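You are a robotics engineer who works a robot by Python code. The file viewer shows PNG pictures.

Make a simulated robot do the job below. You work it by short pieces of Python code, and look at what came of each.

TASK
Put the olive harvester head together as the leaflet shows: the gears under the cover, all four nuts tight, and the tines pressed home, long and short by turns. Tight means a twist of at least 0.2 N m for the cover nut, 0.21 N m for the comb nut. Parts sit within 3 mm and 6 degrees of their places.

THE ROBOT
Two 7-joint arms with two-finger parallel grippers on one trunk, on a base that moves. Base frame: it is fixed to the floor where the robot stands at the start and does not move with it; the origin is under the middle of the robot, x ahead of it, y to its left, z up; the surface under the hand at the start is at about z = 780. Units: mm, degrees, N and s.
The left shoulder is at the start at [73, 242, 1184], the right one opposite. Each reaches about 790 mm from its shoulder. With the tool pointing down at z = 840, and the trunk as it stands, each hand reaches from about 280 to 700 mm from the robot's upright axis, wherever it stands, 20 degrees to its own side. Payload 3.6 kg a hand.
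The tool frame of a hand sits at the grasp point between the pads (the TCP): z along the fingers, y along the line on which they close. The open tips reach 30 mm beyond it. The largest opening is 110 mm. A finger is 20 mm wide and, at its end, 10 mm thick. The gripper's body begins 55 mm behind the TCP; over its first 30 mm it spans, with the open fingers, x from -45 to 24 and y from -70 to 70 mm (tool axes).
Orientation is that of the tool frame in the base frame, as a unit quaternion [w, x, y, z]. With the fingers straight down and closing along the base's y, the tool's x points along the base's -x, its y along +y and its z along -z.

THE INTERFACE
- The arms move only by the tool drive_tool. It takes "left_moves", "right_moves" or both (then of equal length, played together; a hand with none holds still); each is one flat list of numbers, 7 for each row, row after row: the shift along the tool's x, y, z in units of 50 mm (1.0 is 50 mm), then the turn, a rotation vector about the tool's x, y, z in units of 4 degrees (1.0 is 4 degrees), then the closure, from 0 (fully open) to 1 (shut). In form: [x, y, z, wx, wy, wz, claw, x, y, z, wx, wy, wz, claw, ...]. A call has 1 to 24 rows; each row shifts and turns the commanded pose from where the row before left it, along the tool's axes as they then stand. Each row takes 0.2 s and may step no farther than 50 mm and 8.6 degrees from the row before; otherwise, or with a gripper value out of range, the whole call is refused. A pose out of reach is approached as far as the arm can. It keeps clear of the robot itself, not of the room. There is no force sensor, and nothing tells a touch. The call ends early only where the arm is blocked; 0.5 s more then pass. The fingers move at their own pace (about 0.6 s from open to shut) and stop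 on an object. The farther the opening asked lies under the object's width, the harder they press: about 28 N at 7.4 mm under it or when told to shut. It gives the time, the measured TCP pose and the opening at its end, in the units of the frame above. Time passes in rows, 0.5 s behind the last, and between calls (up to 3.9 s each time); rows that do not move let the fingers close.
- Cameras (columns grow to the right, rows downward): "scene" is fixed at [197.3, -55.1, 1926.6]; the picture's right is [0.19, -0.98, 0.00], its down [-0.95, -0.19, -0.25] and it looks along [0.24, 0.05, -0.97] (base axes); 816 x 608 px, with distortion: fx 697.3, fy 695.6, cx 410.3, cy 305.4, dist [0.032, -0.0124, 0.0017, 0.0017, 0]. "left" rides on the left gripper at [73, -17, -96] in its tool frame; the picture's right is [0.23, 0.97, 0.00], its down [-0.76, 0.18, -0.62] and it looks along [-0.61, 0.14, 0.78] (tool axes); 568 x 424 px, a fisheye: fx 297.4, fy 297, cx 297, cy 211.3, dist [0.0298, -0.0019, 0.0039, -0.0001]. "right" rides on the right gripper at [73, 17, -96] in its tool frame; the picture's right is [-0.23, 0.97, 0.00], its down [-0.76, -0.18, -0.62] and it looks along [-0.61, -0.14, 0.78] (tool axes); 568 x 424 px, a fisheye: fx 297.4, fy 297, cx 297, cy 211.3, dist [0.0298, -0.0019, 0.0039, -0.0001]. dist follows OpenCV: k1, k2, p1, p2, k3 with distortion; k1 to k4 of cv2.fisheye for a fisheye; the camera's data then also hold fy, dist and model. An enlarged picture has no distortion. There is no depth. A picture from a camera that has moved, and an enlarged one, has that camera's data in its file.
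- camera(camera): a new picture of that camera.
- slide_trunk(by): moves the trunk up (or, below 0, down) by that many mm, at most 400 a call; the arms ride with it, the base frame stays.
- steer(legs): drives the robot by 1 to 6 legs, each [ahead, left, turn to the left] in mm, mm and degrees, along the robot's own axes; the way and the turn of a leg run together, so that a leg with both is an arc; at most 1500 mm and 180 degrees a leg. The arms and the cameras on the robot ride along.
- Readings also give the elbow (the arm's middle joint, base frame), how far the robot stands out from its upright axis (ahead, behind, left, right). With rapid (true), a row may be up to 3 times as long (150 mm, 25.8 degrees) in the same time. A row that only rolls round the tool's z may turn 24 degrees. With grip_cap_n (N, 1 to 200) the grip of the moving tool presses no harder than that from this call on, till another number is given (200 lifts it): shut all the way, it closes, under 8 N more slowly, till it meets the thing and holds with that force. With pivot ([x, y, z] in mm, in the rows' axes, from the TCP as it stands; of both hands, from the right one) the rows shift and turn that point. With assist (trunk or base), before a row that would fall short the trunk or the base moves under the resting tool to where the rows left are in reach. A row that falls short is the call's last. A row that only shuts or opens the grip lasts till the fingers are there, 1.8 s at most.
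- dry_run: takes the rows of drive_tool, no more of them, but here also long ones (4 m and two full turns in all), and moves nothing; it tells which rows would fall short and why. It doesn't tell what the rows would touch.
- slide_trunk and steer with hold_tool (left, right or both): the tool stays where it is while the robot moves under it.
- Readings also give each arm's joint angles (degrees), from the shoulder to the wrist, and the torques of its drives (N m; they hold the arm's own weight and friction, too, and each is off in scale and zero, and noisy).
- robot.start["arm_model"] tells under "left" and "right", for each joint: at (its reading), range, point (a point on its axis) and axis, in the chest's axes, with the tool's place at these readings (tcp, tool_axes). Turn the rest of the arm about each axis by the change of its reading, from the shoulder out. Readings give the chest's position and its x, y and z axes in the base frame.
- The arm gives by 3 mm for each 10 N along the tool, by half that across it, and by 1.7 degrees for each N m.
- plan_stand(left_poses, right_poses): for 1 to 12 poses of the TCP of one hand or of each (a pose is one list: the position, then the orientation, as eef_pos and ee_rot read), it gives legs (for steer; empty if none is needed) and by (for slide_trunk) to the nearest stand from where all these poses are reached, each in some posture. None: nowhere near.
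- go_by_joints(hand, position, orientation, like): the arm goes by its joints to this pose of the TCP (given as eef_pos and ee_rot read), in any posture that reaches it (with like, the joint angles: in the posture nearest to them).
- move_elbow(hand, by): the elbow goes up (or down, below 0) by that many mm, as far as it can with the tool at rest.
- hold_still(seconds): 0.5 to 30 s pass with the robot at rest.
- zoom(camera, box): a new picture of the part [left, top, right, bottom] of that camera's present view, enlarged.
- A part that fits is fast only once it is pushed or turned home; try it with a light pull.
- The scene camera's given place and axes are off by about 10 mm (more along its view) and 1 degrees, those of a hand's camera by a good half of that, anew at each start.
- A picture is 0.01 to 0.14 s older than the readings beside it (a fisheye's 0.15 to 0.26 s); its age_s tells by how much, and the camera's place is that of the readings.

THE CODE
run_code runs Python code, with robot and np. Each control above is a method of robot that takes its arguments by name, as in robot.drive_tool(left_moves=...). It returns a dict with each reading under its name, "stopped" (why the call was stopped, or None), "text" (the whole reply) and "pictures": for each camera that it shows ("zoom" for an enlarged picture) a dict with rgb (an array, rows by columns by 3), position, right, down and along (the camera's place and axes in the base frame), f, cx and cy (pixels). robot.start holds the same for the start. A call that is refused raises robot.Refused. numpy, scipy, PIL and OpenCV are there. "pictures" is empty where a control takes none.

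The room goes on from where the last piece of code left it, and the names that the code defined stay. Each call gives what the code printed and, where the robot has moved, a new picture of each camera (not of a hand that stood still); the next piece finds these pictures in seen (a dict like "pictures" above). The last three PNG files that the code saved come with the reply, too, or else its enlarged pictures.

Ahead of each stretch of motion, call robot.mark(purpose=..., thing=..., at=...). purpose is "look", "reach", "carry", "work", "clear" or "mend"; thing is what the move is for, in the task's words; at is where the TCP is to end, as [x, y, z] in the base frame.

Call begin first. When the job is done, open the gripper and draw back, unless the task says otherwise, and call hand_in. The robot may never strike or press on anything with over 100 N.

Request:
begin()

```text
The code runs in /workdir/runs/start0.
t: 0.0
left_eef_pos: [511.4, 219.9, 1175.5]
left_ee_rot: [0.0, -0.001, 1.0, -0.001]
left_grip_width: 109.8
left_joint angles: [125.0, 38.9, -96.0, 87.3, 155.3, -127.0, 94.6]
left_joint torques: [10.62, -2.09, 4.43, -1.78, -0.06, 0.06, -0.11]
left_elbow: [307.1, 415.3, 1295.7]
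right_eef_pos: [389.2, -134.8, 1171.0]
right_ee_rot: [-0.001, -0.001, 1.0, 0.0]
right_grip_width: 109.9
right_joint angles: [133.6, 37.1, -96.8, 113.7, -95.7, 113.0, -141.5]
right_joint torques: [12.36, -1.82, 7.51, -2.48, 0.15, -0.03, 0.09]
right_elbow: [292.4, -406.2, 1333.1]
trunk travel left (down, up): [-300.0, 463.0]
robot x, y, heading: [-0.6, -0.4, -0.0]
stands out: [565.0, 299.0, 484.0, 470.0]
chest position: [53.1, 0.5, 1186.8]
chest axes: [[0.989, 0.0, -0.148], [0.0, 1.0, 0.0], [0.148, 0.0, 0.989]]
at 0 s; pictures: scene, right, left
```

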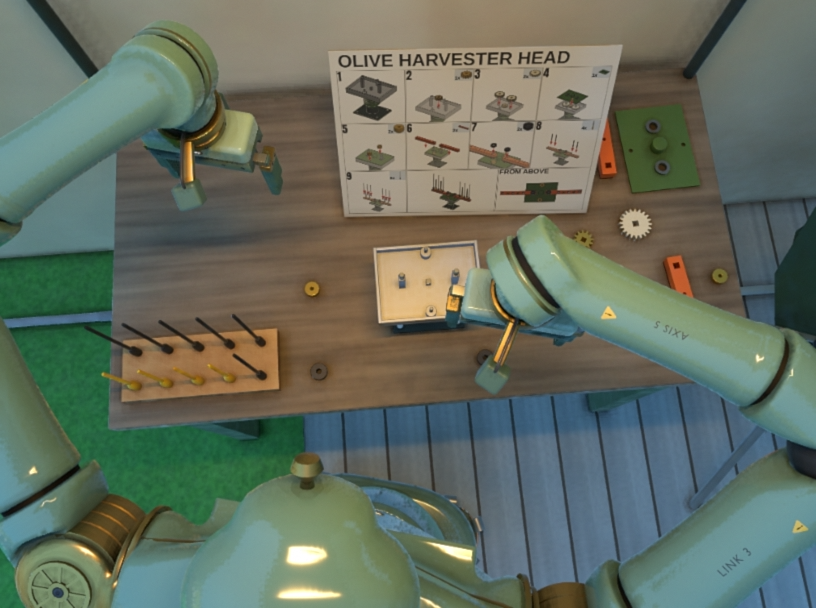

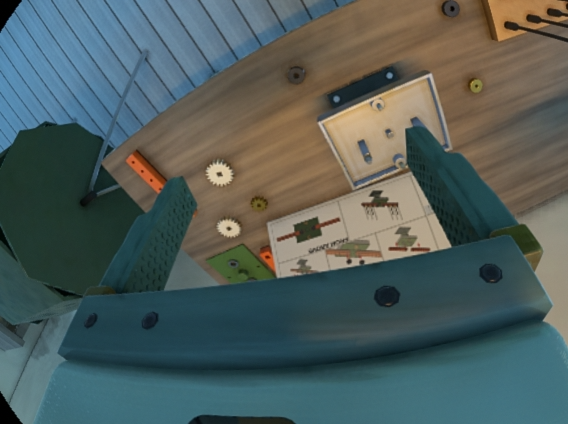

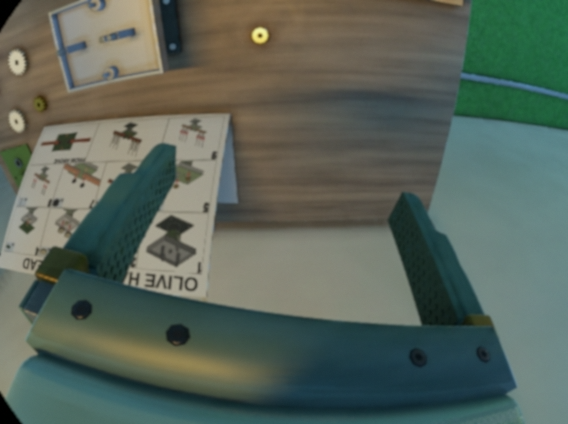

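```python
from PIL import Image
import cv2
print(robot.start.keys())
def save(p,name):
    Image.fromarray(p['rgb']).save(name)
r=robot.zoom(camera='scene',box=[325,40,625,220]); p=r['pictures']['zoom']; print(p['rgb'].shape,{k:v for k,v in p.items() if k!='rgb'}); save(p,'z1.png')
r=robot.zoom(camera='scene',box=[330,62,475,170]); save(r['pictures']['zoom'],'z2.png')
r=robot.zoom(camera='scene',box=[470,62,620,172]); save(r['pictures']['zoom'],'z3.png')
print(robot.start['arm_model'])
for c,p in robot.start['pictures'].items(): print(c,{k:v for k,v in p.items() if k!='rgb'})
```

```text
dict_keys(['stopped', 'text', 't', 'left_eef_pos', 'left_ee_rot', 'left_grip_width', 'left_joint angles', 'left_joint torques', 'left_elbow', 'right_eef_pos', 'right_ee_rot', 'right_grip_width', 'right_joint angles', 'right_joint torques', 'right_elbow', 'trunk travel left (down, up)', 'robot x, y, heading', 'stands out', 'chest position', 'chest axes', 'pictures', 'arm_model'])
(606, 816, 3) {'position': array([ 197.3,  -55.1, 1926.6]), 'right': array([ 0.1913, -0.9815,  0.    ]), 'down': array([-0.9512, -0.1854, -0.2466]), 'along': array([ 0.242 ,  0.0472, -0.9691]), 'f': 1903.1, 'cx': 232.7, 'cy': 781.5, 'age_s': 0.111}
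{'left': {'at': [125.03, 38.87, -96.01, 87.34, 155.33, -126.99, 94.59], 'range': [[-66.0, 170.0], [-23.0, 147.0], [-147.0, 147.0], [2.0, 144.0], [-164.0, 164.0], [-164.0, 164.0], [-172.0, 172.0]], 'point': [[19.3, 173.6, 0.2], [19.3, 241.7, 0.2], [79.0, 300.4, 42.1], [234.8, 414.9, 147.7], [307.9, 365.6, 187.4], [425.3, 219.8, 244.9], [433.5, 219.8, 190.5]], 'axis': [[0.0, -1.0, 0.0], [-0.5745, 0.0, 0.8185], [-0.6373, -0.6275, -0.4473], [0.5176, 0.0815, -0.8517], [-0.5999, 0.7444, -0.2934], [-0.9279, 0.0686, 0.3665], [-0.1484, 0.0002, 0.9889]], 'slides': [False, False, False, False, False, False, False], 'tcp': [453.5, 219.8, 57.0], 'tool_axes': [[-0.9889, -0.0009, -0.1484], [-0.0008, 1.0, -0.0003], [0.1484, -0.0002, -0.9889]]}, 'right': {'at': [133.55, 37.09, -96.76, 113.66, -95.75, 113.02, -141.52], 'range': [[-66.0, 170.0], [-23.0, 147.0], [-147.0, 147.0], [2.0, 144.0], [-164.0, 164.0], [-164.0, 164.0], [-172.0, 172.0]], 'point': [[19.3, -173.7, 0.2], [19.3, -241.7, 0.2], [73.4, -298.2, 51.7], [214.6, -406.8, 181.3], [258.2, -324.5, 207.2], [305.1, -135.0, 222.7], [313.2, -135.0, 168.3]], 'axis': [[0.0, -1.0, 0.0], [0.6894, 0.0, -0.7243], [0.5778, -0.6031, 0.5499], [-0.6333, 0.0938, 0.7682], [0.2398, 0.9676, 0.0795], [-0.4592, 0.6779, -0.5742], [0.1476, 0.0001, -0.989]], 'slides': [False, False, False, False, False, False, False], 'tcp': [333.2, -135.0, 34.8], 'tool_axes': [[-0.989, -0.0002, -0.1476], [-0.0002, 1.0, 0.0001], [0.1476, 0.0001, -0.989]]}}
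scene {'position': array([ 197.3,  -55.1, 1926.6]), 'right': array([ 0.1913, -0.9815,  0.    ]), 'down': array([-0.9512, -0.1854, -0.2466]), 'along': array([ 0.242 ,  0.0472, -0.9691]), 'f': 697.3, 'cx': 410.3, 'cy': 305.4, 'fy': 695.6, 'dist': array([ 0.032 , -0.0124,  0.0017,  0.0017,  0.    ]), 'model': 'radial', 'age_s': 0.111}
right {'position': array([ 317.4, -118.3, 1266.8]), 'right': array([2.262e-01, 9.741e-01, 4.000e-04]), 'down': array([ 0.763 , -0.1775,  0.6215]), 'along': array([ 0.6055, -0.1402, -0.7834]), 'f': 297.4, 'cx': 297.0, 'cy': 211.3, 'fy': 297.0, 'dist': array([ 0.0298, -0.0019,  0.0039, -0.0001]), 'model': 'fisheye', 'age_s': 0.22}
left {'position': array([ 438.1,  202.7, 1273. ]), 'right': array([-0.2276,  0.9737, -0.0011]), 'down': array([0.7612, 0.1785, 0.6235]), 'along': array([ 0.6073,  0.1411, -0.7819]), 'f': 297.4, 'cx': 297.0, 'cy': 211.3, 'fy': 297.0, 'dist': array([ 0.0298, -0.0019,  0.0039, -0.0001]), 'model': 'fisheye', 'age_s': 0.226}
at 0 s; pictures: z1.png, z2.png, z3.png
```

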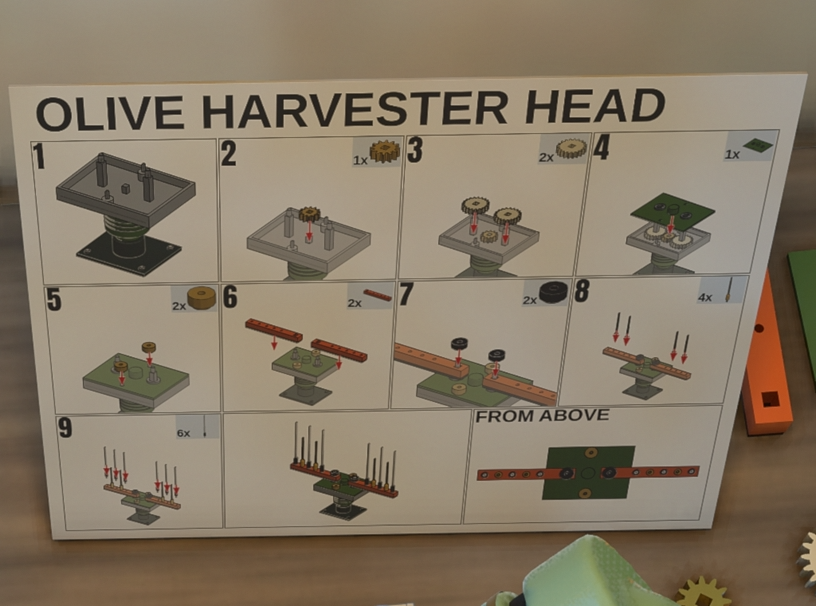

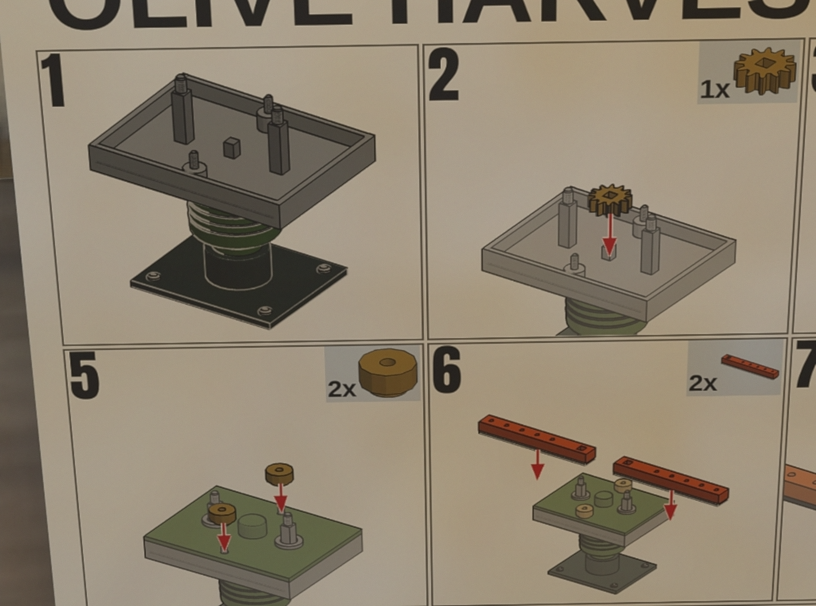

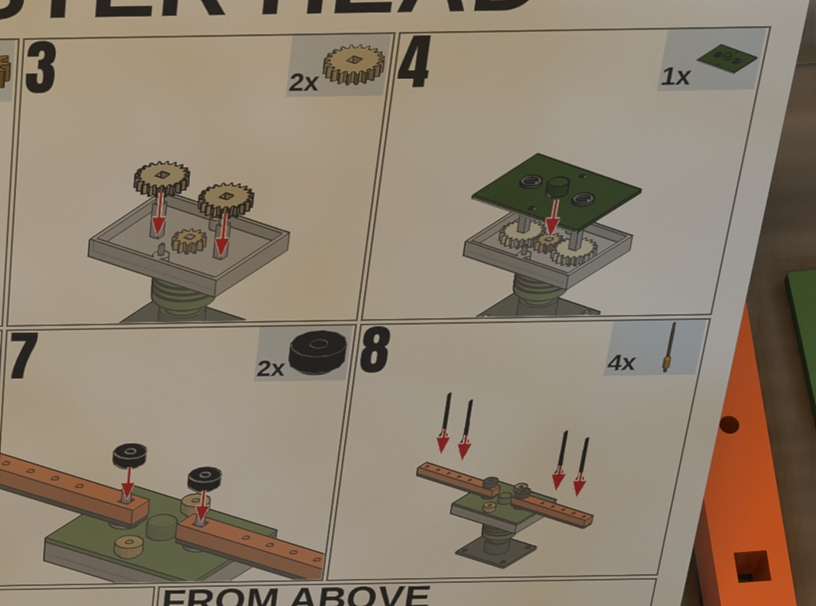

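```python
r=robot.zoom(camera='scene',box=[340,160,490,222]); save(r['pictures']['zoom'],'z1.png')
r=robot.zoom(camera='scene',box=[485,150,600,225]); save(r['pictures']['zoom'],'z2.png')
r=robot.zoom(camera='scene',box=[70,290,340,420]); save(r['pictures']['zoom'],'z3.png')
```

```text
at 0 s; pictures: z1.png, z2.png, z3.png
```

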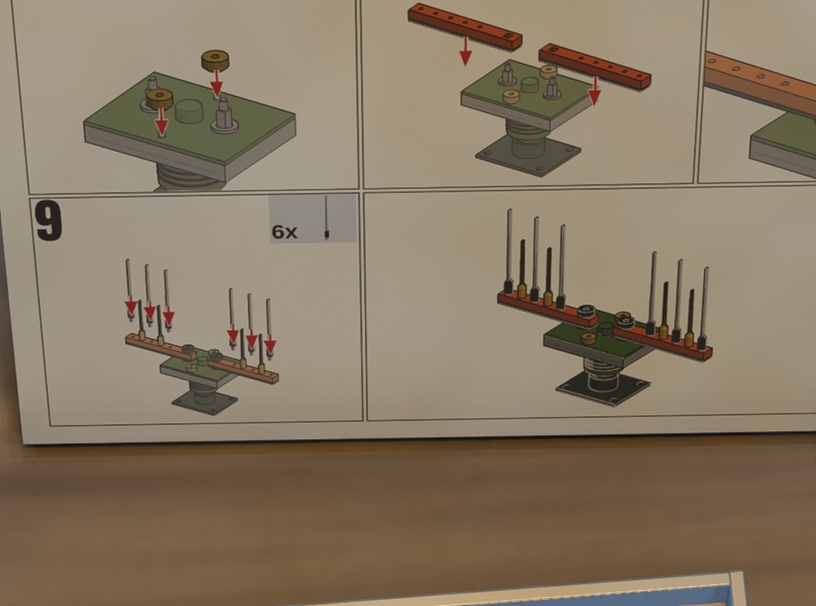

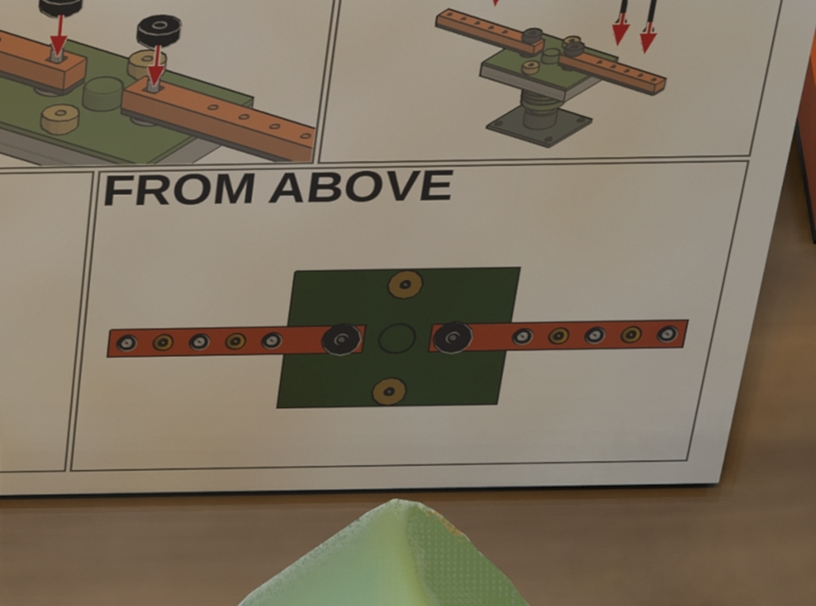

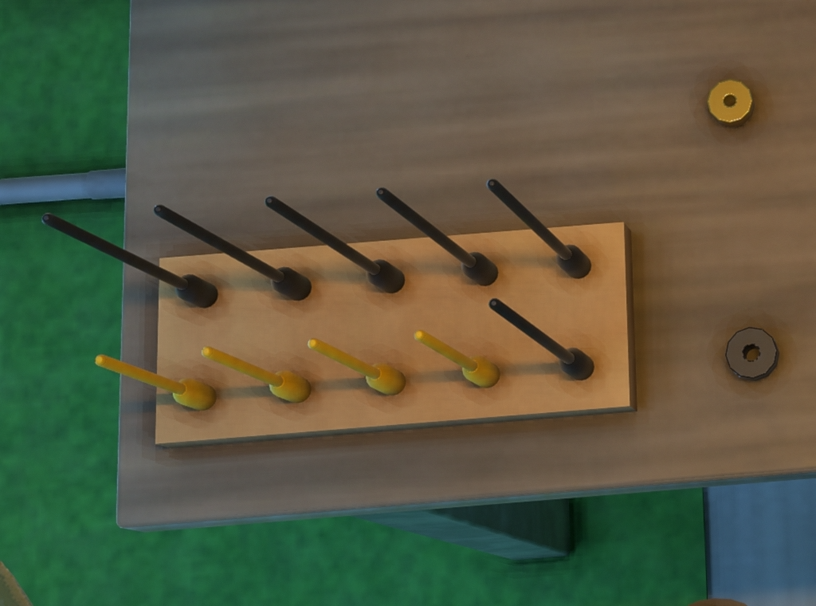

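```python
r=robot.zoom(camera='scene',box=[360,230,500,345]); save(r['pictures']['zoom'],'z1.png')
r=robot.zoom(camera='scene',box=[560,95,740,230]); save(r['pictures']['zoom'],'z2.png')
r=robot.zoom(camera='scene',box=[560,195,740,330]); save(r['pictures']['zoom'],'z3.png')
```

```text
at 0 s; pictures: z1.png, z2.png, z3.png
```

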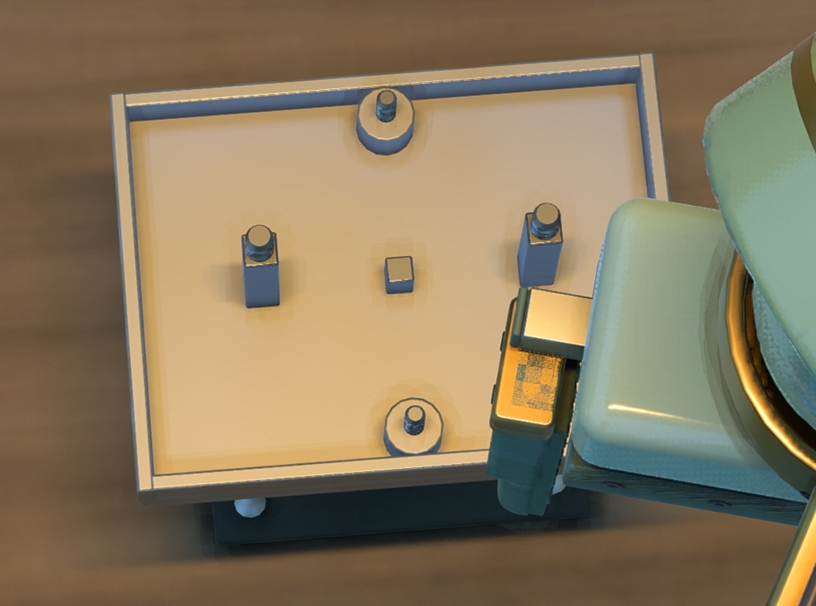

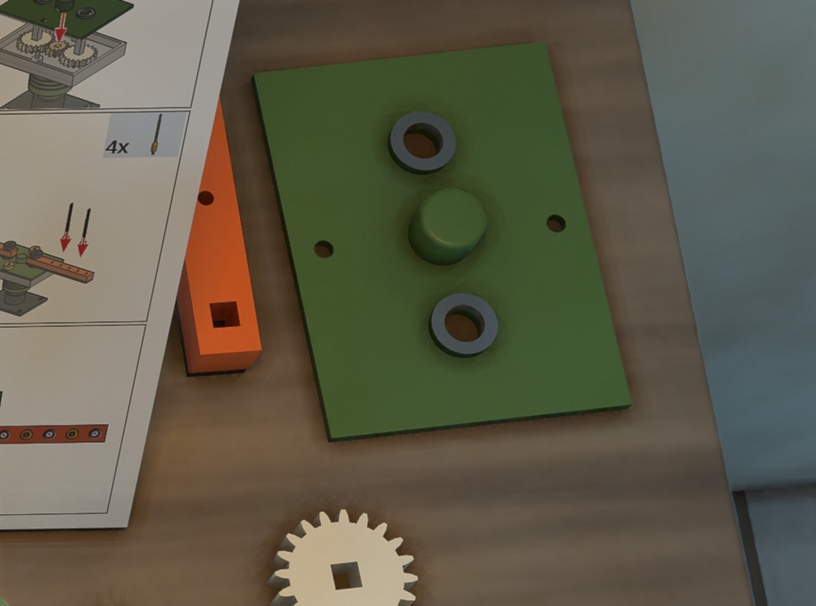

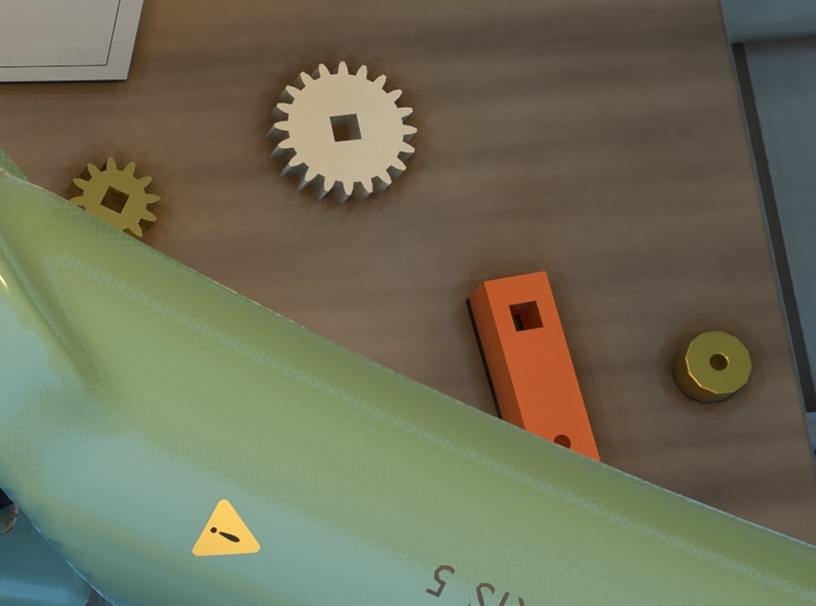

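```python
Z={}
def zoom(cam,box,name=None):
    r=robot.zoom(camera=cam,box=list(box)); p=r['pictures']['zoom']
    if name: save(p,name+'.png'); Z[name]=p
    return p
p=zoom('right',[110,120,310,290],'a1');print({k:v for k,v in p.items() if k!='rgb'})
zoom('right',[300,50,470,200],'a2')
zoom('left',[0,0,200,150],'a3')
```

```text
{'position': array([ 317.4, -118.3, 1266.8]), 'right': array([2.262e-01, 9.741e-01, 4.000e-04]), 'down': array([ 0.763 , -0.1775,  0.6215]), 'along': array([ 0.6055, -0.1402, -0.7834]), 'f': 722.0, 'cx': 535.2, 'cy': 302.8, 'age_s': 0.22}
at 0 s; pictures: a1.png, a2.png, a3.png
```

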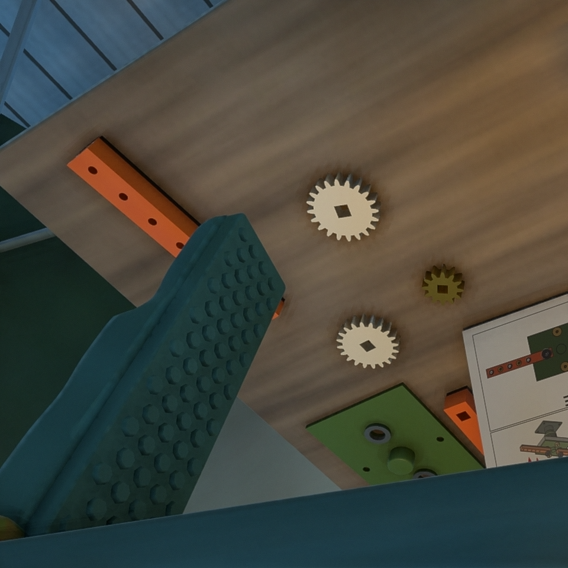

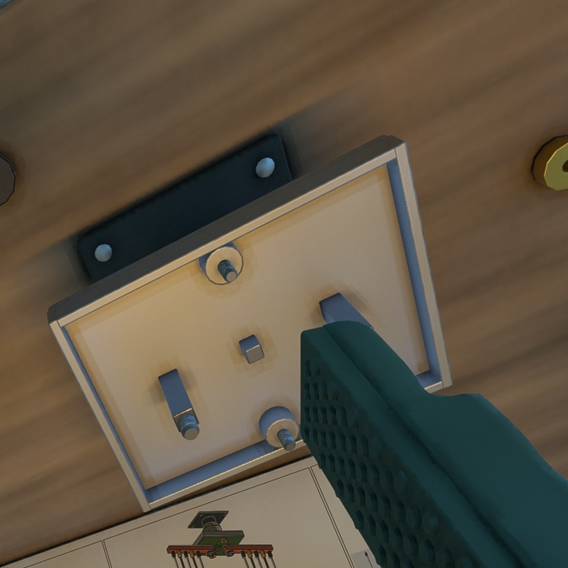

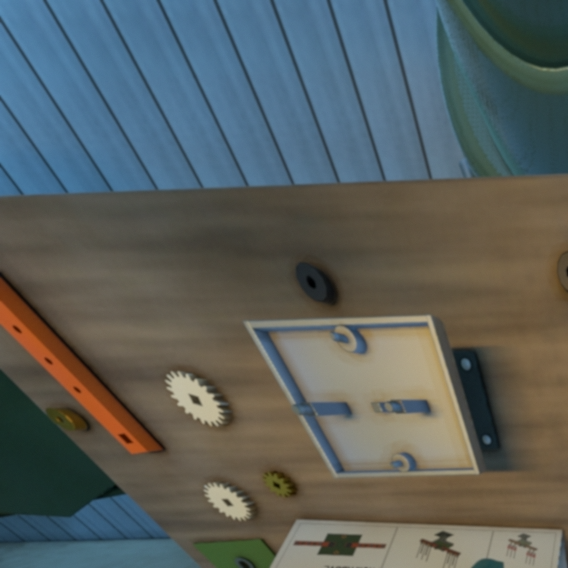

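```python
from scipy.spatial.transform import Rotation as Rot
np.set_printoptions(precision=1,suppress=True,linewidth=160)
def camR(p): 
    M=np.array([p['right'],p['down'],p['along']]).T
    u,s,vt=np.linalg.svd(M); return u@vt
def ray_c(p,uv):
    uv=np.array(uv,float).reshape(-1,1,2)
    fy=p.get('fy',p['f'])
    K=np.array([[p['f'],0,p['cx']],[0,fy,p['cy']],[0,0,1]])
    m=p.get('model')
    if m=='fisheye': xy=cv2.fisheye.undistortPoints(uv,K,np.array(p['dist']))
    elif m=='radial': xy=cv2.undistortPoints(uv,K,np.array(p['dist']))
    else: xy=(uv-[p['cx'],p['cy']])/[p['f'],fy]
    xy=xy.reshape(-1,2); d=np.c_[xy,np.ones(len(xy))]
    return d/np.linalg.norm(d,axis=1)[:,None]
def ray(p,uv): return (camR(p)@ray_c(p,uv).T).T
def onz(p,uv,z):
    d=ray(p,uv); o=np.array(p['position']); t=(z-o[2])/d[:,2]
    return np.squeeze(o+d*t[:,None])
def tri(obs):
    A=np.zeros((3,3));b=np.zeros(3)
    for p,uv in obs:
        d=ray(p,uv)[0];o=np.array(p['position']);M=np.eye(3)-np.outer(d,d);A+=M;b+=M@o
    X=np.linalg.solve(A,b)
    res=[np.linalg.norm(np.cross(X-np.array(p['position']),ray(p,uv)[0])) for p,uv in obs]
    return X,np.array(res)
S=robot.start['pictures']['scene'];R0=robot.start['pictures']['right'];L0=robot.start['pictures']['left']
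for n,uv,z in [('brassnutL',(311.5,288.5),795),('blacknutL',(318.5,370.5),795),('brassnutR',(720,275),795),('blacknutR',(484,358),795),('gearA',(636,223),792),('pinion',(583.5,238),792),('coverknob',(660,143),805),('comb1 hole',(677,265),795),('comb2hole',(609,165),795),
  ('tbl',(108,430),780),('tbl',(700,385),780),('tbl',(700,67),780),('leafL',(344,216),780),('leafR',(587,212),780),('rack',(121,402),795),('rack',(279,389),795),('rack',(277,328),795),('rack',(122,340),795)]:
    print(n,onz(S,uv,z))
print('gearA',tri([(S,(636,223)),(Z['a1'],(367.5,345.5)),(Z['a3'],(227,502))]))
print('pinion',tri([(S,(583.5,238)),(Z['a1'],(442.5,289)),(Z['a3'],(278,484))]))
print('gearB',tri([(Z['a1'],(344,211)),(Z['a3'],(194,399))]))
zoom('scene',[360,230,500,345],'h1')
print('sq',tri([(Z['h1'],(399,269)),(Z['a2'],(254,353))]))
print('stud far',tri([(Z['h1'],(387,98)),(Z['a2'],(288,445))]))
print('stud near',tri([(Z['h1'],(415,414)),(Z['a2'],(231,276))]))
print('shaft R',tri([(Z['h1'],(546,214)),(Z['a2'],(190,432))]))
print('c NL',tri([(Z['h1'],(138,491)),(Z['a2'],(405,143)),(Z['a3'],(431,317))]))
print('c FL',tri([(Z['h1'],(111,95)),(Z['a2'],(452,384)),(Z['a3'],(479,473))]))
print('c FR',tri([(Z['h1'],(653,54)),(Z['a2'],(145,512)),(Z['a3'],(335,476))]))
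print('c NR',tri([(Z['a2'],(49,322)),(Z['a3'],(245,322))]))
```

```text
brassnutL [477.  169.1 795. ]
blacknutL [343.2 126.3 795. ]
brassnutR [ 631.7 -500.5  795. ]
blacknutR [ 415.4 -135.8  795. ]
gearA [ 699.5 -353.3  792. ]
pinion [ 655.1 -268.6  792. ]
coverknob [ 850.7 -373.5  805. ]
comb1 hole [ 635.7 -428.6  795. ]
comb2hole [ 797.5 -293.7  795. ]
tbl [186.4 440.4 780. ]
tbl [ 442.4 -490.2  780. ]
tbl [1032.2 -435.5  780. ]
leafL [620.7 146.  780. ]
leafR [ 709.1 -270.5  780. ]
rack [233.2 426.9 795. ]
rack [301.5 182.4 795. ]
rack [399.6 209.8 795. ]
rack [331.5 455.3 795. ]
gearA (array([ 689.2, -349.6,  811.7]), array([2.1, 5.7, 4.7]))
pinion (array([ 646.6, -268.1,  809.1]), array([3.2, 5. , 3.5]))
gearB (array([ 559.4, -319.3,  810.3]), array([4.3, 4.3]))
sq (array([500.7, -26.5, 894.1]), array([2.9, 2.9]))
stud far (array([546.1, -14.6, 911.4]), array([3.4, 3.4]))
stud near (array([455.8, -38.9, 905.2]), array([2.6, 2.6]))
shaft R (array([510.7, -66.5, 940. ]), array([3.4, 3.4]))
c NL (array([419.3,  30.1, 913.1]), array([7.2, 2.5, 7.6]))
c FL (array([531.9,  60.9, 917.1]), array([7.2, 3.9, 7.4]))
c FR (array([570.8, -90. , 920.5]), array([4.7, 4.4, 5.3]))
c NR (array([ 460.8, -125. ,  914.8]), array([4.2, 4.2]))
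at 0 s; pictures: h1.png
```

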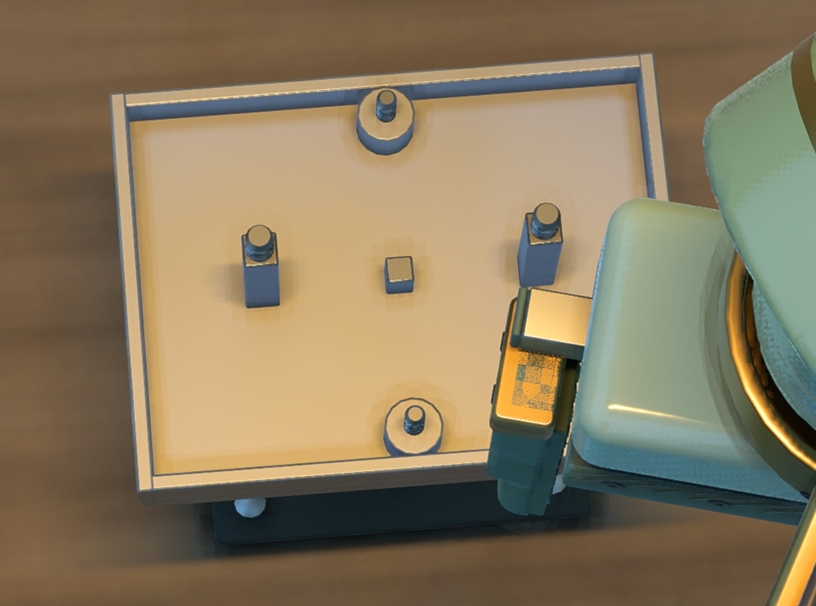

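```python
zoom('scene',[560,30,720,150],'s_tr')
def onplane(p,uv,P0,n):
    d=ray(p,uv)[0];o=np.array(p['position']);return o+d*((np.array(P0)-o)@n)/(d@n)
A=onz(S,(344,216),780);B=onz(S,(587,212),780);e=(B-A)/np.linalg.norm(B-A);print(A,B,np.linalg.norm(B-A))
TL=onplane(S,(329,51),A,e);TR=onplane(S,(622.5,44.5),B,e);print(TL,TR,np.linalg.norm(TL-A),np.linalg.norm(TR-B))
print(tri([(S,(329,51)),(L0,(206,299))]),tri([(S,(344,216)),(L0,(230,114))]))
print(tri([(S,(587,212)),(Z['a1'],(463,330)),(L0,(42,126))]))
for z in (200,300,400): print(z,onz(S,(380,474),z),onz(S,(478,520),z))
def Rdown(yaw):  # yaw 0: camera toward the robot, fingers close along base y
    return Rot.from_euler('z',yaw,degrees=True)*Rot.from_quat([0,1,0,0])
def q(R): 
    x,y,z,w=R.as_quat(); return [float(w),float(x),float(y),float(z)]
def pose(p,yaw): return [float(v) for v in p]+q(Rdown(yaw))
def ps(**k):
    r=robot.plan_stand(**k); print(r['text'] if r else r)
ps(right_poses=[pose((650,-268,812),15),pose((695,-351,812),15),pose((560,-319,812),15),pose((497,-27,930),15)])
ps(right_poses=[pose((650,-268,812),15),pose((845,-372,820),15),pose((560,-319,812),15),pose((497,-27,930),15)])
ps(right_poses=[pose((650,-268,812),15),pose((845,-372,820),15),pose((560,-319,812),15),pose((497,-27,930),15),pose((850,-280,820),15),pose((630,-500,812),15)])
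```

```text
[620.7 146.  780. ] [ 709.1 -270.5  780. ] 425.72339271732653
[ 776.3  179.  1028.6] [ 862.2 -238.  1035.7] 295.2081567134579 299.8387051220656
(array([ 742.6,  164.5, 1079.6]), array([1.3, 1.3])) (array([605.6, 136.7, 838.4]), array([6.1, 6.1]))
(array([ 692.3, -266. ,  812.1]), array([2.8, 7. , 5.4]))
200 [203.8  20.5 200. ] [ 145.3 -227.6  200. ]
300 [203.4  16.1 300. ] [ 148.3 -217.6  300. ]
400 [203.   11.7 400. ] [ 151.3 -207.7  400. ]
legs: [[150.0, 0.0, 0.0]]
by: -100.0
legs: [[225.0, -225.0, 0.0], [0.0, 0.0, 30.0]]
by: 0.0
legs: [[225.0, -225.0, 0.0], [0.0, 0.0, 30.0]]
by: 0.0
at 0 s; pictures: scene, s_tr.png
```

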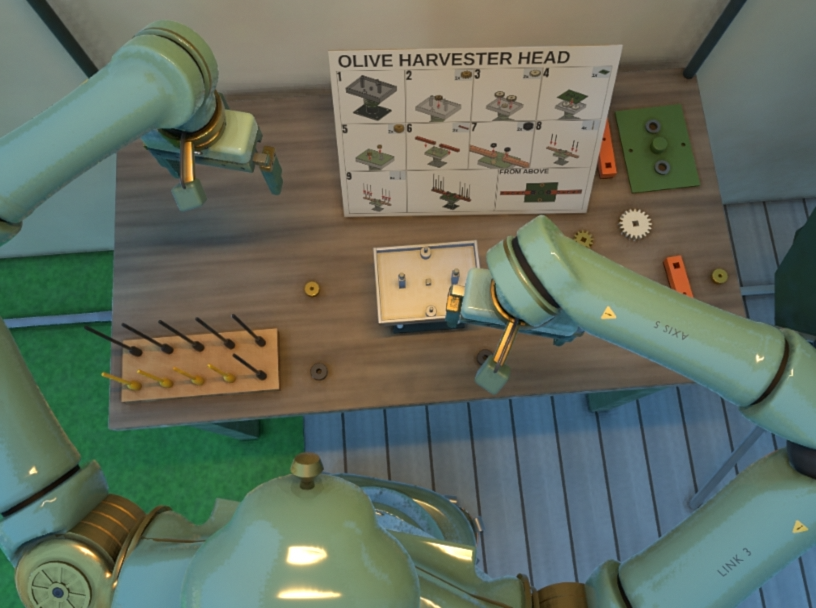

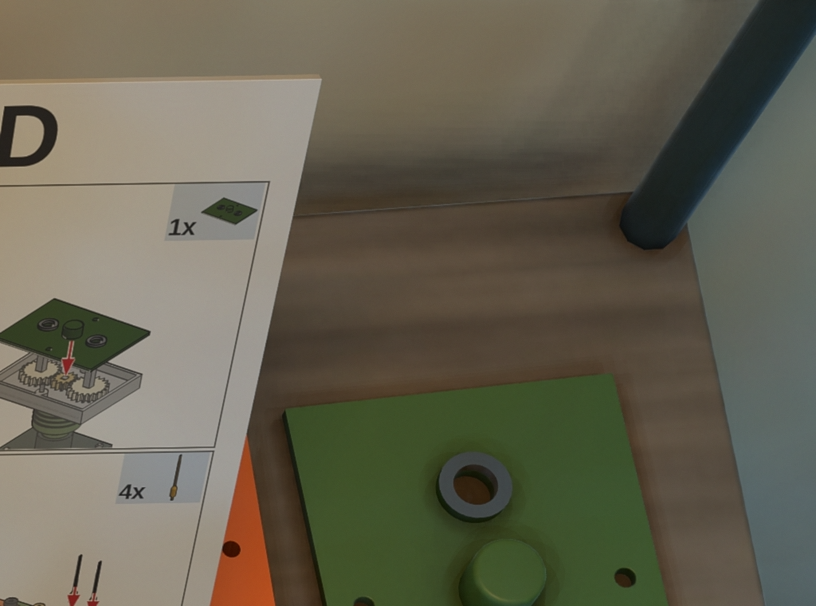

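```python
zoom('scene',[180,380,700,608],'b1')
zoom('scene',[120,80,300,220],'b2')
zoom('scene',[430,200,620,400],'b3')
```

```text
at 0 s; pictures: b1.png, b2.png, b3.png
```

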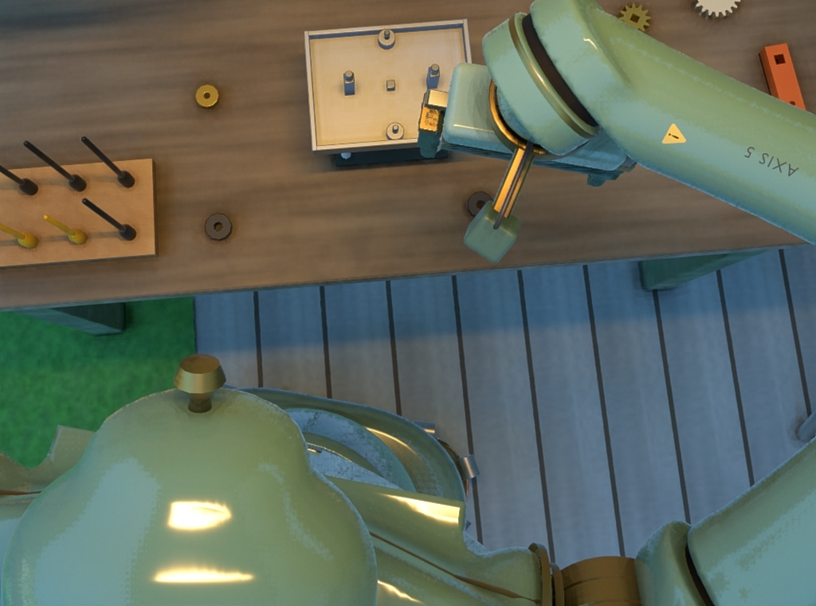

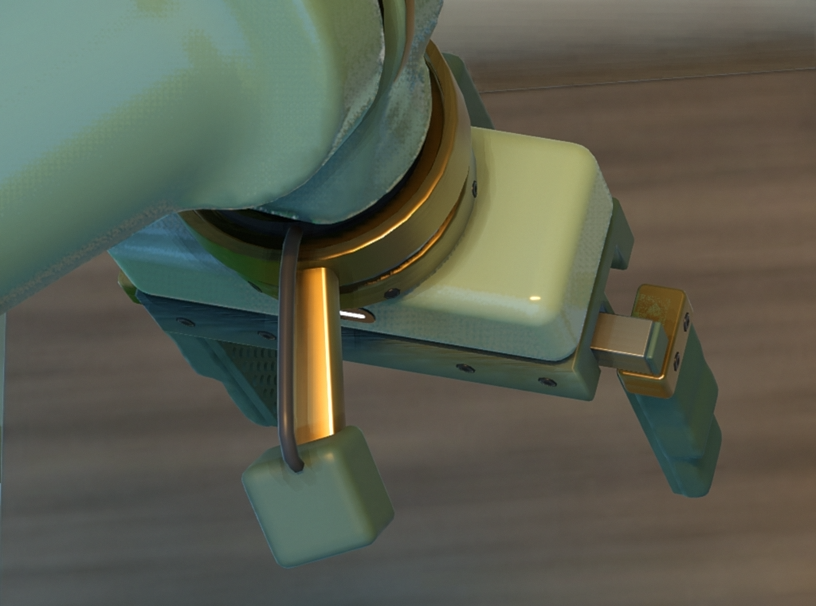

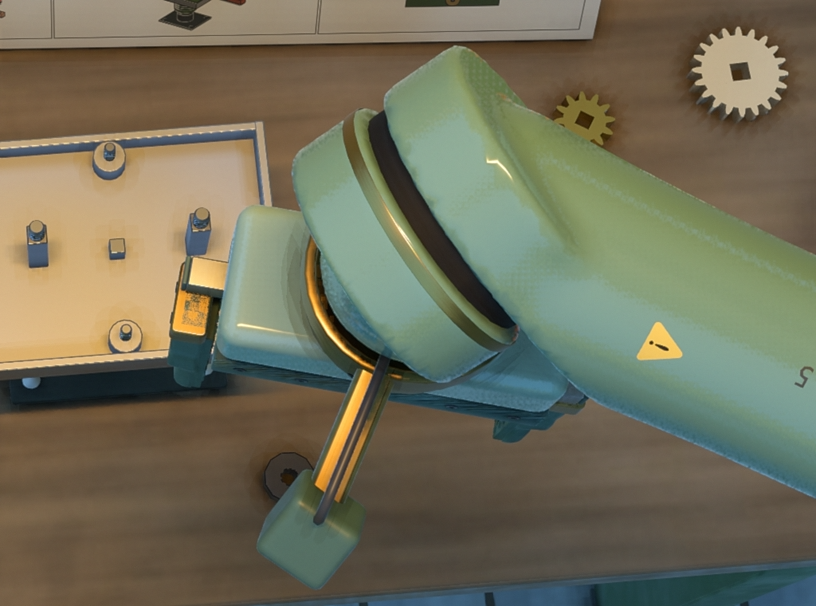

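```python
print(onz(S,(258,437),0),onz(S,(590,410),0),onz(S,(665,391),780),onz(S,(175,425),780))
from scipy.optimize import least_squares
AM=robot.start['arm_model']
def fk(hand,th,full=False):
    m=AM[hand];R=np.eye(3);t=np.zeros(3);pts=[]
    for i in range(7):
        a=np.array(m['axis'][i]);a=a/np.linalg.norm(a);p=np.array(m['point'][i])
        pts.append(R@p+t)
        Ri=Rot.from_rotvec(a*np.radians(th[i]-m['at'][i])).as_matrix()
        t=R@(p-Ri@p)+t;R=R@Ri
    T=np.array(m['tool_axes']).T
    if full: return R@np.array(m['tcp'])+t,R@T,pts
    return R@np.array(m['tcp'])+t,R@T
CH0=np.array(robot.start['chest position']);CA0=np.array(robot.start['chest axes']).T
def ik(hand,P,Rm,stand,th0,chest=None):
    Rz=Rot.from_euler('z',stand[2],degrees=True).as_matrix()
    cp=Rz@CH0+[stand[0],stand[1],0];cA=Rz@CA0
    if chest is not None: cp,cA=chest
    Pc=cA.T@(np.array(P)-cp);Rc=cA.T@Rm
    rg=np.array(AM[hand]['range']);th0=np.clip(th0,rg[:,0]+1,rg[:,1]-1)
    def f(th):
        p,R=fk(hand,th);return np.r_[p-Pc,Rot.from_matrix(R@Rc.T).as_rotvec()*300,(th-th0)*0.02]
    s=least_squares(f,th0,bounds=(rg[:,0],rg[:,1]),max_nfev=60)
    return s.x,np.linalg.norm(s.fun[:6])
U=np.array([np.cos(np.radians(15)),np.sin(np.radians(15)),0]);V=np.array([-U[1],U[0],0])
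thR=np.array(robot.start['right_joint angles']);thL=np.array(robot.start['left_joint angles'])
for u,v,h in [(130,-250,15),(140,-300,15),(150,-330,15),(150,-330,25)]:
    st=list((u*U+v*V)[:2])+[h];print('stand',np.array(st))
    for n,P,yaw in [('pin',(648,-268,825),15),('gA',(692,-350,825),15),('gB',(560,-319,825),15),('cover',(840,-370,835),15),('coverY',(840,-370,835),-30),('comb2',(830,-283,825),15),('comb1',(560,-450,825),15),('nutR',(625,-497,825),15),('bnut',(412,-135,825),15),('hous',(497,-27,930),15),('hous',(497,-27,930),105),('hous',(497,-27,930),-75),('combL',(470,70,960),-75),('combR',(520,-120,960),105)]:
        th,e=ik('right',P,Rdown(yaw).as_matrix(),st,thR);print('  ',n,yaw,th,round(e,1))
```

```text
[237. 374.   0.] [ 482.2 -500.     0. ] [ 421.4 -435.6  780. ] [214.3 336.8 780. ]
stand [ 190.3 -207.8   15. ]
   pin 15 [  91.6   39.1 -113.7  108.6 -127.    77.3 -127.9] 0.0
   gA 15 [  94.2   50.4 -116.6  104.8 -121.6   73.1 -142.5] 0.0
   gB 15 [  89.1   49.9 -117.7  129.5 -141.5   80.7 -116.3] 0.0
   cover 15 [ 100.1   34.5 -128.4   65.5  -90.1   66.2 -172. ] 8.2
   coverY -30 [  90.3   37.5 -108.1   62.2 -107.2   78.6 -132.5] 0.0
   comb2 15 [  89.7   26.2 -109.7   58.2 -106.2   77.8 -169.8] 0.0
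   comb1 15 [  96.7   77.3 -128.7  133.1 -140.8   73.1 -136.5] 0.0
   nutR 15 [ 100.5   79.4 -127.3  119.2 -128.    69.9 -154.5] 0.0
   bnut 15 [  79.8    4.3 -112.   121.4 -147.9   97.2  -86.5] 0.0
   hous 15 [  99.6   -5.2 -102.6   98.4 -118.2   92.2 -103.9] 0.0
   hous 105 [ 125.1  -15.2 -123.3  106.   -90.    53.  -172. ] 34.3
   hous -75 [  86.8   -3.6  -91.4   98.3 -137.6  110.9  -24. ] 0.0
   combL -75 [  96.1  -23.   -94.4   73.8 -123.8  104.   -25.7] 0.0
   combR 105 [ 134.1   -2.3 -128.   122.7  -90.    47.5 -172. ] 28.8
stand [ 212.9 -253.5   15. ]
   pin 15 [  90.2   31.6 -112.2  108.  -128.6   79.8 -121.7] 0.0
   gA 15 [  92.8   44.4 -115.   107.2 -124.6   75.3 -134.3] 0.0
   gB 15 [  86.7   40.3 -115.2  129.1 -143.5   84.8 -108.9] 0.0
   cover 15 [  92.2   34.7 -111.1   68.5 -107.3   76.9 -167.9] 0.0
   coverY -30 [  90.5   35.2 -107.9   68.5 -110.2   78.9 -123.5] 0.0
   comb2 15 [  90.    22.3 -109.8   61.4 -108.    78.  -162.4] 0.0
   comb1 15 [  91.9   68.4 -125.8  137.2 -146.4   76.8 -124. ] 0.0
   nutR 15 [  97.9   74.  -126.3  125.3 -133.3   71.5 -142.3] 0.0
   bnut 15 [  79.8   -5.5 -111.5  113.2 -144.4   96.4  -84.8] 0.0
   hous 15 [  99.8  -14.6 -102.8   88.5 -115.7   91.8 -104.5] 0.0
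   hous 105 [ 122.6  -21.3 -120.    98.5  -90.    57.  -172. ] 40.4
   hous -75 [  88.1  -13.1  -92.9   88.5 -134.8  108.4  -22.8] 0.0
   combL -75 [  90.9  -23.   -90.    75.1 -131.1  105.1  -25.1] 41.7
   combR 105 [ 130.    -7.5 -121.8  116.1  -90.    53.9 -172. ] 28.5
stand [ 230.3 -279.9   15. ]
   pin 15 [  89.3   27.  -111.4  107.7 -129.7   81.3 -117.9] 0.0
   gA 15 [  91.9   40.7 -114.1  108.7 -126.6   76.8 -129.2] 0.0
   gB 15 [  85.3   34.3 -114.   128.6 -144.7   87.4 -104.6] 0.0
   cover 15 [  92.5   33.2 -111.2   72.5 -109.1   76.9 -162. ] 0.0
   coverY -30 [  90.5   33.8 -107.6   72.5 -112.3   79.2 -117.8] 0.0
   comb2 15 [  90.1   20.1 -109.9   63.9 -109.2   78.1 -157.5] 0.0
   comb1 15 [  88.8   62.6 -123.8  139.4 -150.1   80.1 -117. ] 0.0
   nutR 15 [  95.8   70.4 -125.3  128.9 -137.1   73.1 -134.8] 0.0
   bnut 15 [  79.6  -11.5 -111.5  108.  -142.3   95.7  -83.8] 0.0
   hous 15 [  99.9  -20.6 -103.1   82.3 -114.    91.6 -104.9] 0.0
   hous 105 [ 118.4  -23.  -116.3   94.8  -94.6   62.5 -172. ] 44.3
   hous -75 [  89.   -19.   -94.    82.3 -132.7  106.6  -22.1] 0.0
   combL -75 [  90.4  -23.   -90.    76.4 -130.3  101.9  -22.3] 67.5
   combR 105 [ 128.   -11.2 -118.6  111.9  -90.    57.3 -172. ] 27.7
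stand [ 230.3 -279.9   25. ]
   pin 15 [  88.7   40.6 -112.4  117.4 -134.2   81.2 -110.9] 0.0
   gA 15 [  92.4   55.6 -117.   118.1 -130.7   75.5 -123.3] 0.0
   gB 15 [  83.3   46.1 -115.8  136.4 -150.9   88.1  -97.9] 0.0
   cover 15 [  94.6   50.5 -114.2   85.6 -111.1   73.9 -154.8] 0.0
   coverY -30 [  91.8   51.2 -109.9   85.6 -114.    76.3 -110.8] 0.0
   comb2 15 [  91.7   37.6 -111.5   79.2 -111.8   75.3 -148.3] 0.0
   comb1 15 [  88.2   76.6 -129.7  144.  -156.    77.2 -113.5] 6.3
   nutR 15 [  98.2   87.9 -131.5  134.9 -142.5   72.8 -134.9] 0.0
   bnut 15 [  78.1   -3.1 -110.3  114.6 -146.9   98.8  -77.1] 0.0
   hous 15 [  98.9   -8.8 -102.    92.7 -118.    93.1  -96.3] 0.0
   hous 105 [ 119.8  -15.8 -119.6   97.6  -90.    62.2 -172. ] 20.1
   hous -75 [  86.1   -7.4  -90.6   92.7 -138.7  111.8  -16.4] 0.0
   combL -75 [  91.8  -23.   -90.    69.2 -131.1  107.5  -22.1] 16.5
   combR 105 [ 127.    -1.  -120.4  116.2  -90.2   60.6 -172. ] 4.4
at 0 s; pictures: none, as the robot has not moved
```

```python
from scipy.spatial.transform import Slerp
def Rq(qq): return Rot.from_quat([qq[1],qq[2],qq[3],qq[0]])
last=robot.start
def meas(hand,r=None):
    r=r or last
    return np.array(r[hand+'_eef_pos'],float),Rq(r[hand+'_ee_rot'])
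def yaw_of(R):
    x=-R.as_matrix()[:,0];return np.degrees(np.arctan2(x[1],x[0]))
def mkrows(p0,R0_,poses):
    rows=[];p,R=np.array(p0,float),R0_
    for P,Rn,w in poses:
        d=R.inv().apply(np.array(P,float)-p)/50;wv=np.degrees((R.inv()*Rn).as_rotvec())/4
        rows+=[float(a) for a in d]+[float(a) for a in wv]+[float(np.clip(1-w/110,0,1))]
        p,R=np.array(P,float),Rn
    return rows
def emul(hand,stand,targets):
    Rz=Rot.from_euler('z',stand[2],degrees=True);p0,R0_=meas(hand)
    ps_=[(Rz.inv().apply(np.array(P,float)-[stand[0],stand[1],0]),Rdown(y-stand[2]),110) for P,y in targets]
    r=robot.dry_run(**{hand+'_moves':mkrows(p0,R0_,ps_)});print(r['text'])
st=list((135*U+-265*V)[:2])+[15];print(st)
emul('right',st,[((648,-268,825),15),((620,-250,1000),15),((497,-27,1000),15),((497,-27,915),15),((497,-27,1000),15),((692,-350,1000),15),((692,-350,825),15),((692,-350,1000),15),((487,12,1000),15),((487,12,915),15)])
emul('right',st,[((840,-370,1000),15),((840,-370,835),15),((800,-370,1000),15),((497,-27,1000),-75),((497,-27,940),-75),((479,41,1000),-75),((479,41,940),-75)])
emul('right',st,[((830,-283,825),15),((830,-300,950),15),((625,-497,950),15),((625,-497,825),15),((600,-440,825),15),((600,-440,950),15),((412,-135,950),15),((412,-135,825),15)])
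emul('left',st,[((477,169,1000),15),((477,169,825),15),((477,169,1000),15),((455,-39,1000),15),((455,-39,940),15),((343,126,1000),15),((343,126,825),15)])
```

```text
[np.float64(198.98703350119223), np.float64(-221.0297728777628), 15]
every row is in reach
right hand would fall short: row 1, 2 (row 1: joint 7 at its end (1 is at the shoulder); short by 27.0 mm and 0.0 degrees; another posture of the arm reaches the last pose; with assist the robot looks for a place from which the rows are in reach)
right hand would fall short: row 7, 8 (row 7: joint 4 at its end (1 is at the shoulder); short by 291.0 mm and 0.0 degrees; the last pose is in reach with the trunk moved by 50.0 mm; with assist the robot looks for a place from which the rows are in reach)
left hand would fall short: row 6, 7 (row 6: joint 4 at its end (1 is at the shoulder); short by 180.0 mm and 0.0 degrees; the last pose is in reach with the trunk moved by 50.0 mm; with assist the robot looks for a place from which the rows are in reach)
at 0 s; pictures: scene
```

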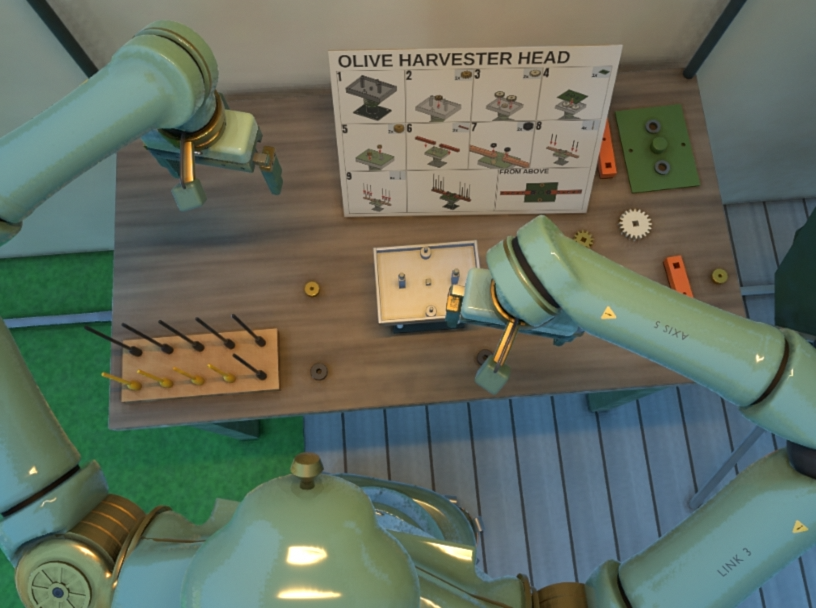

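```python
def proj_c(p,Xc):
    Xc=np.array(Xc,float).reshape(-1,3);fy=p.get('fy',p['f'])
    K=np.array([[p['f'],0,p['cx']],[0,fy,p['cy']],[0,0,1]]);m=p.get('model')
    if m=='fisheye':
        r=np.hypot(Xc[:,0],Xc[:,1])+1e-12;th=np.arctan2(r,Xc[:,2]);k=p['dist']
        td=th*(1+k[0]*th**2+k[1]*th**4+k[2]*th**6+k[3]*th**8)
        return np.c_[Xc[:,0]/r*td*p['f']+p['cx'],Xc[:,1]/r*td*fy+p['cy']]
    if m=='radial': return cv2.projectPoints(Xc,np.zeros(3),np.zeros(3),K,np.array(p['dist']))[0].reshape(-1,2)
    return np.c_[Xc[:,0]/Xc[:,2]*p['f']+p['cx'],Xc[:,1]/Xc[:,2]*fy+p['cy']]
SH={}
def shot(hand,name,boxes=None):
    r=robot.camera(camera=hand);base=r['pictures'][hand]
    if boxes is None: boxes=[[x,y,x+150,y+150] for y in (0,135) for x in (30,160,290,418)]
    tiles=[zoom(hand,b) for b in boxes]
    s=dict(hand=hand,base=base,tiles=tiles,name=name,r={k:v for k,v in r.items() if k!='pictures'},last={k:v for k,v in last.items() if k!='pictures'})
    SH[name]=s;return s
s=shot('right','R0');print(s['r'])
print([(t['rgb'].shape,t['f'],t['cx'],t['cy']) for t in s['tiles']])
s=shot('left','L0')
zoom('right',[90,160,230,300],'fR1');zoom('right',[390,110,540,260],'fR2')
zoom('right',[50,170,568,424],'fR3')
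```

```text
{'stopped': None, 'text': 'taken', 'taken': ''}
[((568, 568, 3), 504.3, 778.9, 647.9), ((568, 568, 3), 801.1, 501.2, 735.3), ((568, 568, 3), 793.1, 47.0, 733.6), ((568, 568, 3), 491.6, -213.9, 643.0), ((568, 568, 3), 688.3, 852.0, 288.2), ((568, 568, 3), 1029.4, 520.0, 289.1), ((568, 568, 3), 1022.8, 25.4, 289.1), ((568, 568, 3), 674.8, -289.4, 288.2)]
at 0 s; pictures: fR1.png, fR2.png, fR3.png
```

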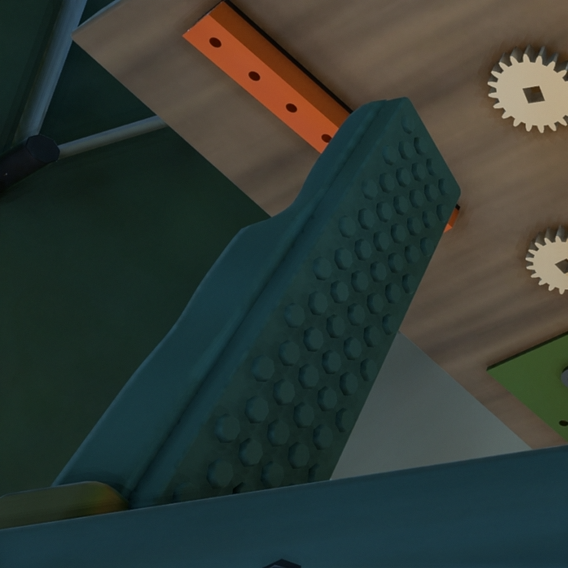

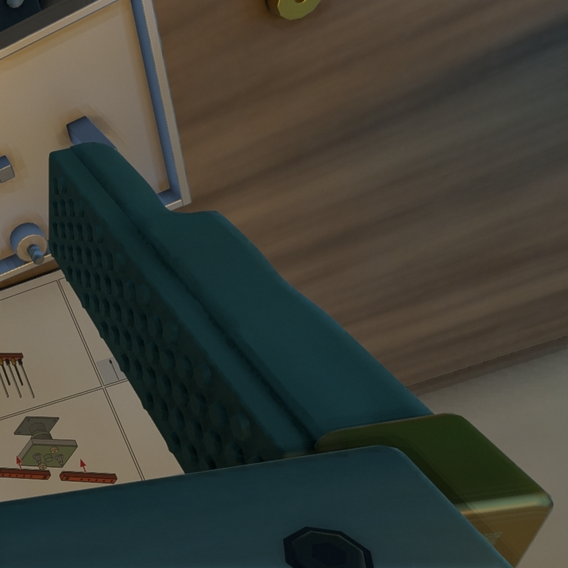

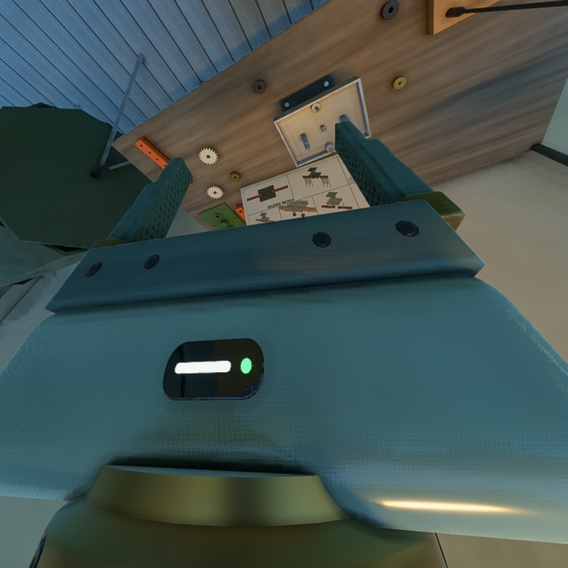

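```python
np.set_printoptions(precision=2,suppress=True,linewidth=170)
def nomcam(hand):
    p=robot.start['pictures'][hand];P,R=meas(hand,robot.start)
    return R.inv().as_matrix()@camR(p),R.inv().apply(np.array(p['position'])-P)
for h in ('left','right'): print(np.array2string(nomcam(h)[0],precision=4),nomcam(h)[1])
print(robot.start['right_ee_rot'],robot.start['left_ee_rot'])
Rn,tn=nomcam('right');tn=np.array([73,17,-96.])
for nm,X,uv in [('fR1',(10,-55,30),(408,97)),('fR1',(-10,-55,30),(461,192)),('fR2',(10,55,30),(49,152)),('fR2',(-10,55,30),(49,243))]:
    d=Rn@ray_c(Z[nm],uv)[0]
    print(nm,proj_c(Z[nm],Rn.T@(np.array(X)-tn)),uv,'z=30:',tn+d*(30-tn[2])/d[2],'y:',tn+d*(X[1]-tn[1])/d[1])
```

```text
[[ 0.2256 -0.7615 -0.6076]
 [ 0.9742  0.1758  0.1414]
 [-0.0009 -0.6238  0.7816]] [ 73.33 -17.25 -97.47]
[[-0.2281 -0.7614 -0.6068]
 [ 0.9736 -0.179  -0.1415]
 [-0.0009 -0.623   0.7822]] [ 71.96  16.64 -95.66]
[-0.001, -0.001, 1.0, 0.0] [0.0, -0.001, 1.0, -0.001]
fR1 [[429.26 100.81]] (408, 97) z=30: [ 11.43 -57.98  30.  ] y: [ 13.87 -55.    25.  ]
fR1 [[482.23 197.15]] (461, 192) z=30: [ -8.12 -58.09  30.  ] y: [ -4.79 -55.    24.82]
fR2 [[ 49.78 162.4 ]] (49, 152) z=30: [11.98 54.85 30.  ] y: [11.74 55.   30.49]
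fR2 [[ 48.89 259.53]] (49, 243) z=30: [-6.34 54.99 30.  ] y: [-6.35 55.   30.03]
at 0 s; pictures: none, as the robot has not moved
```

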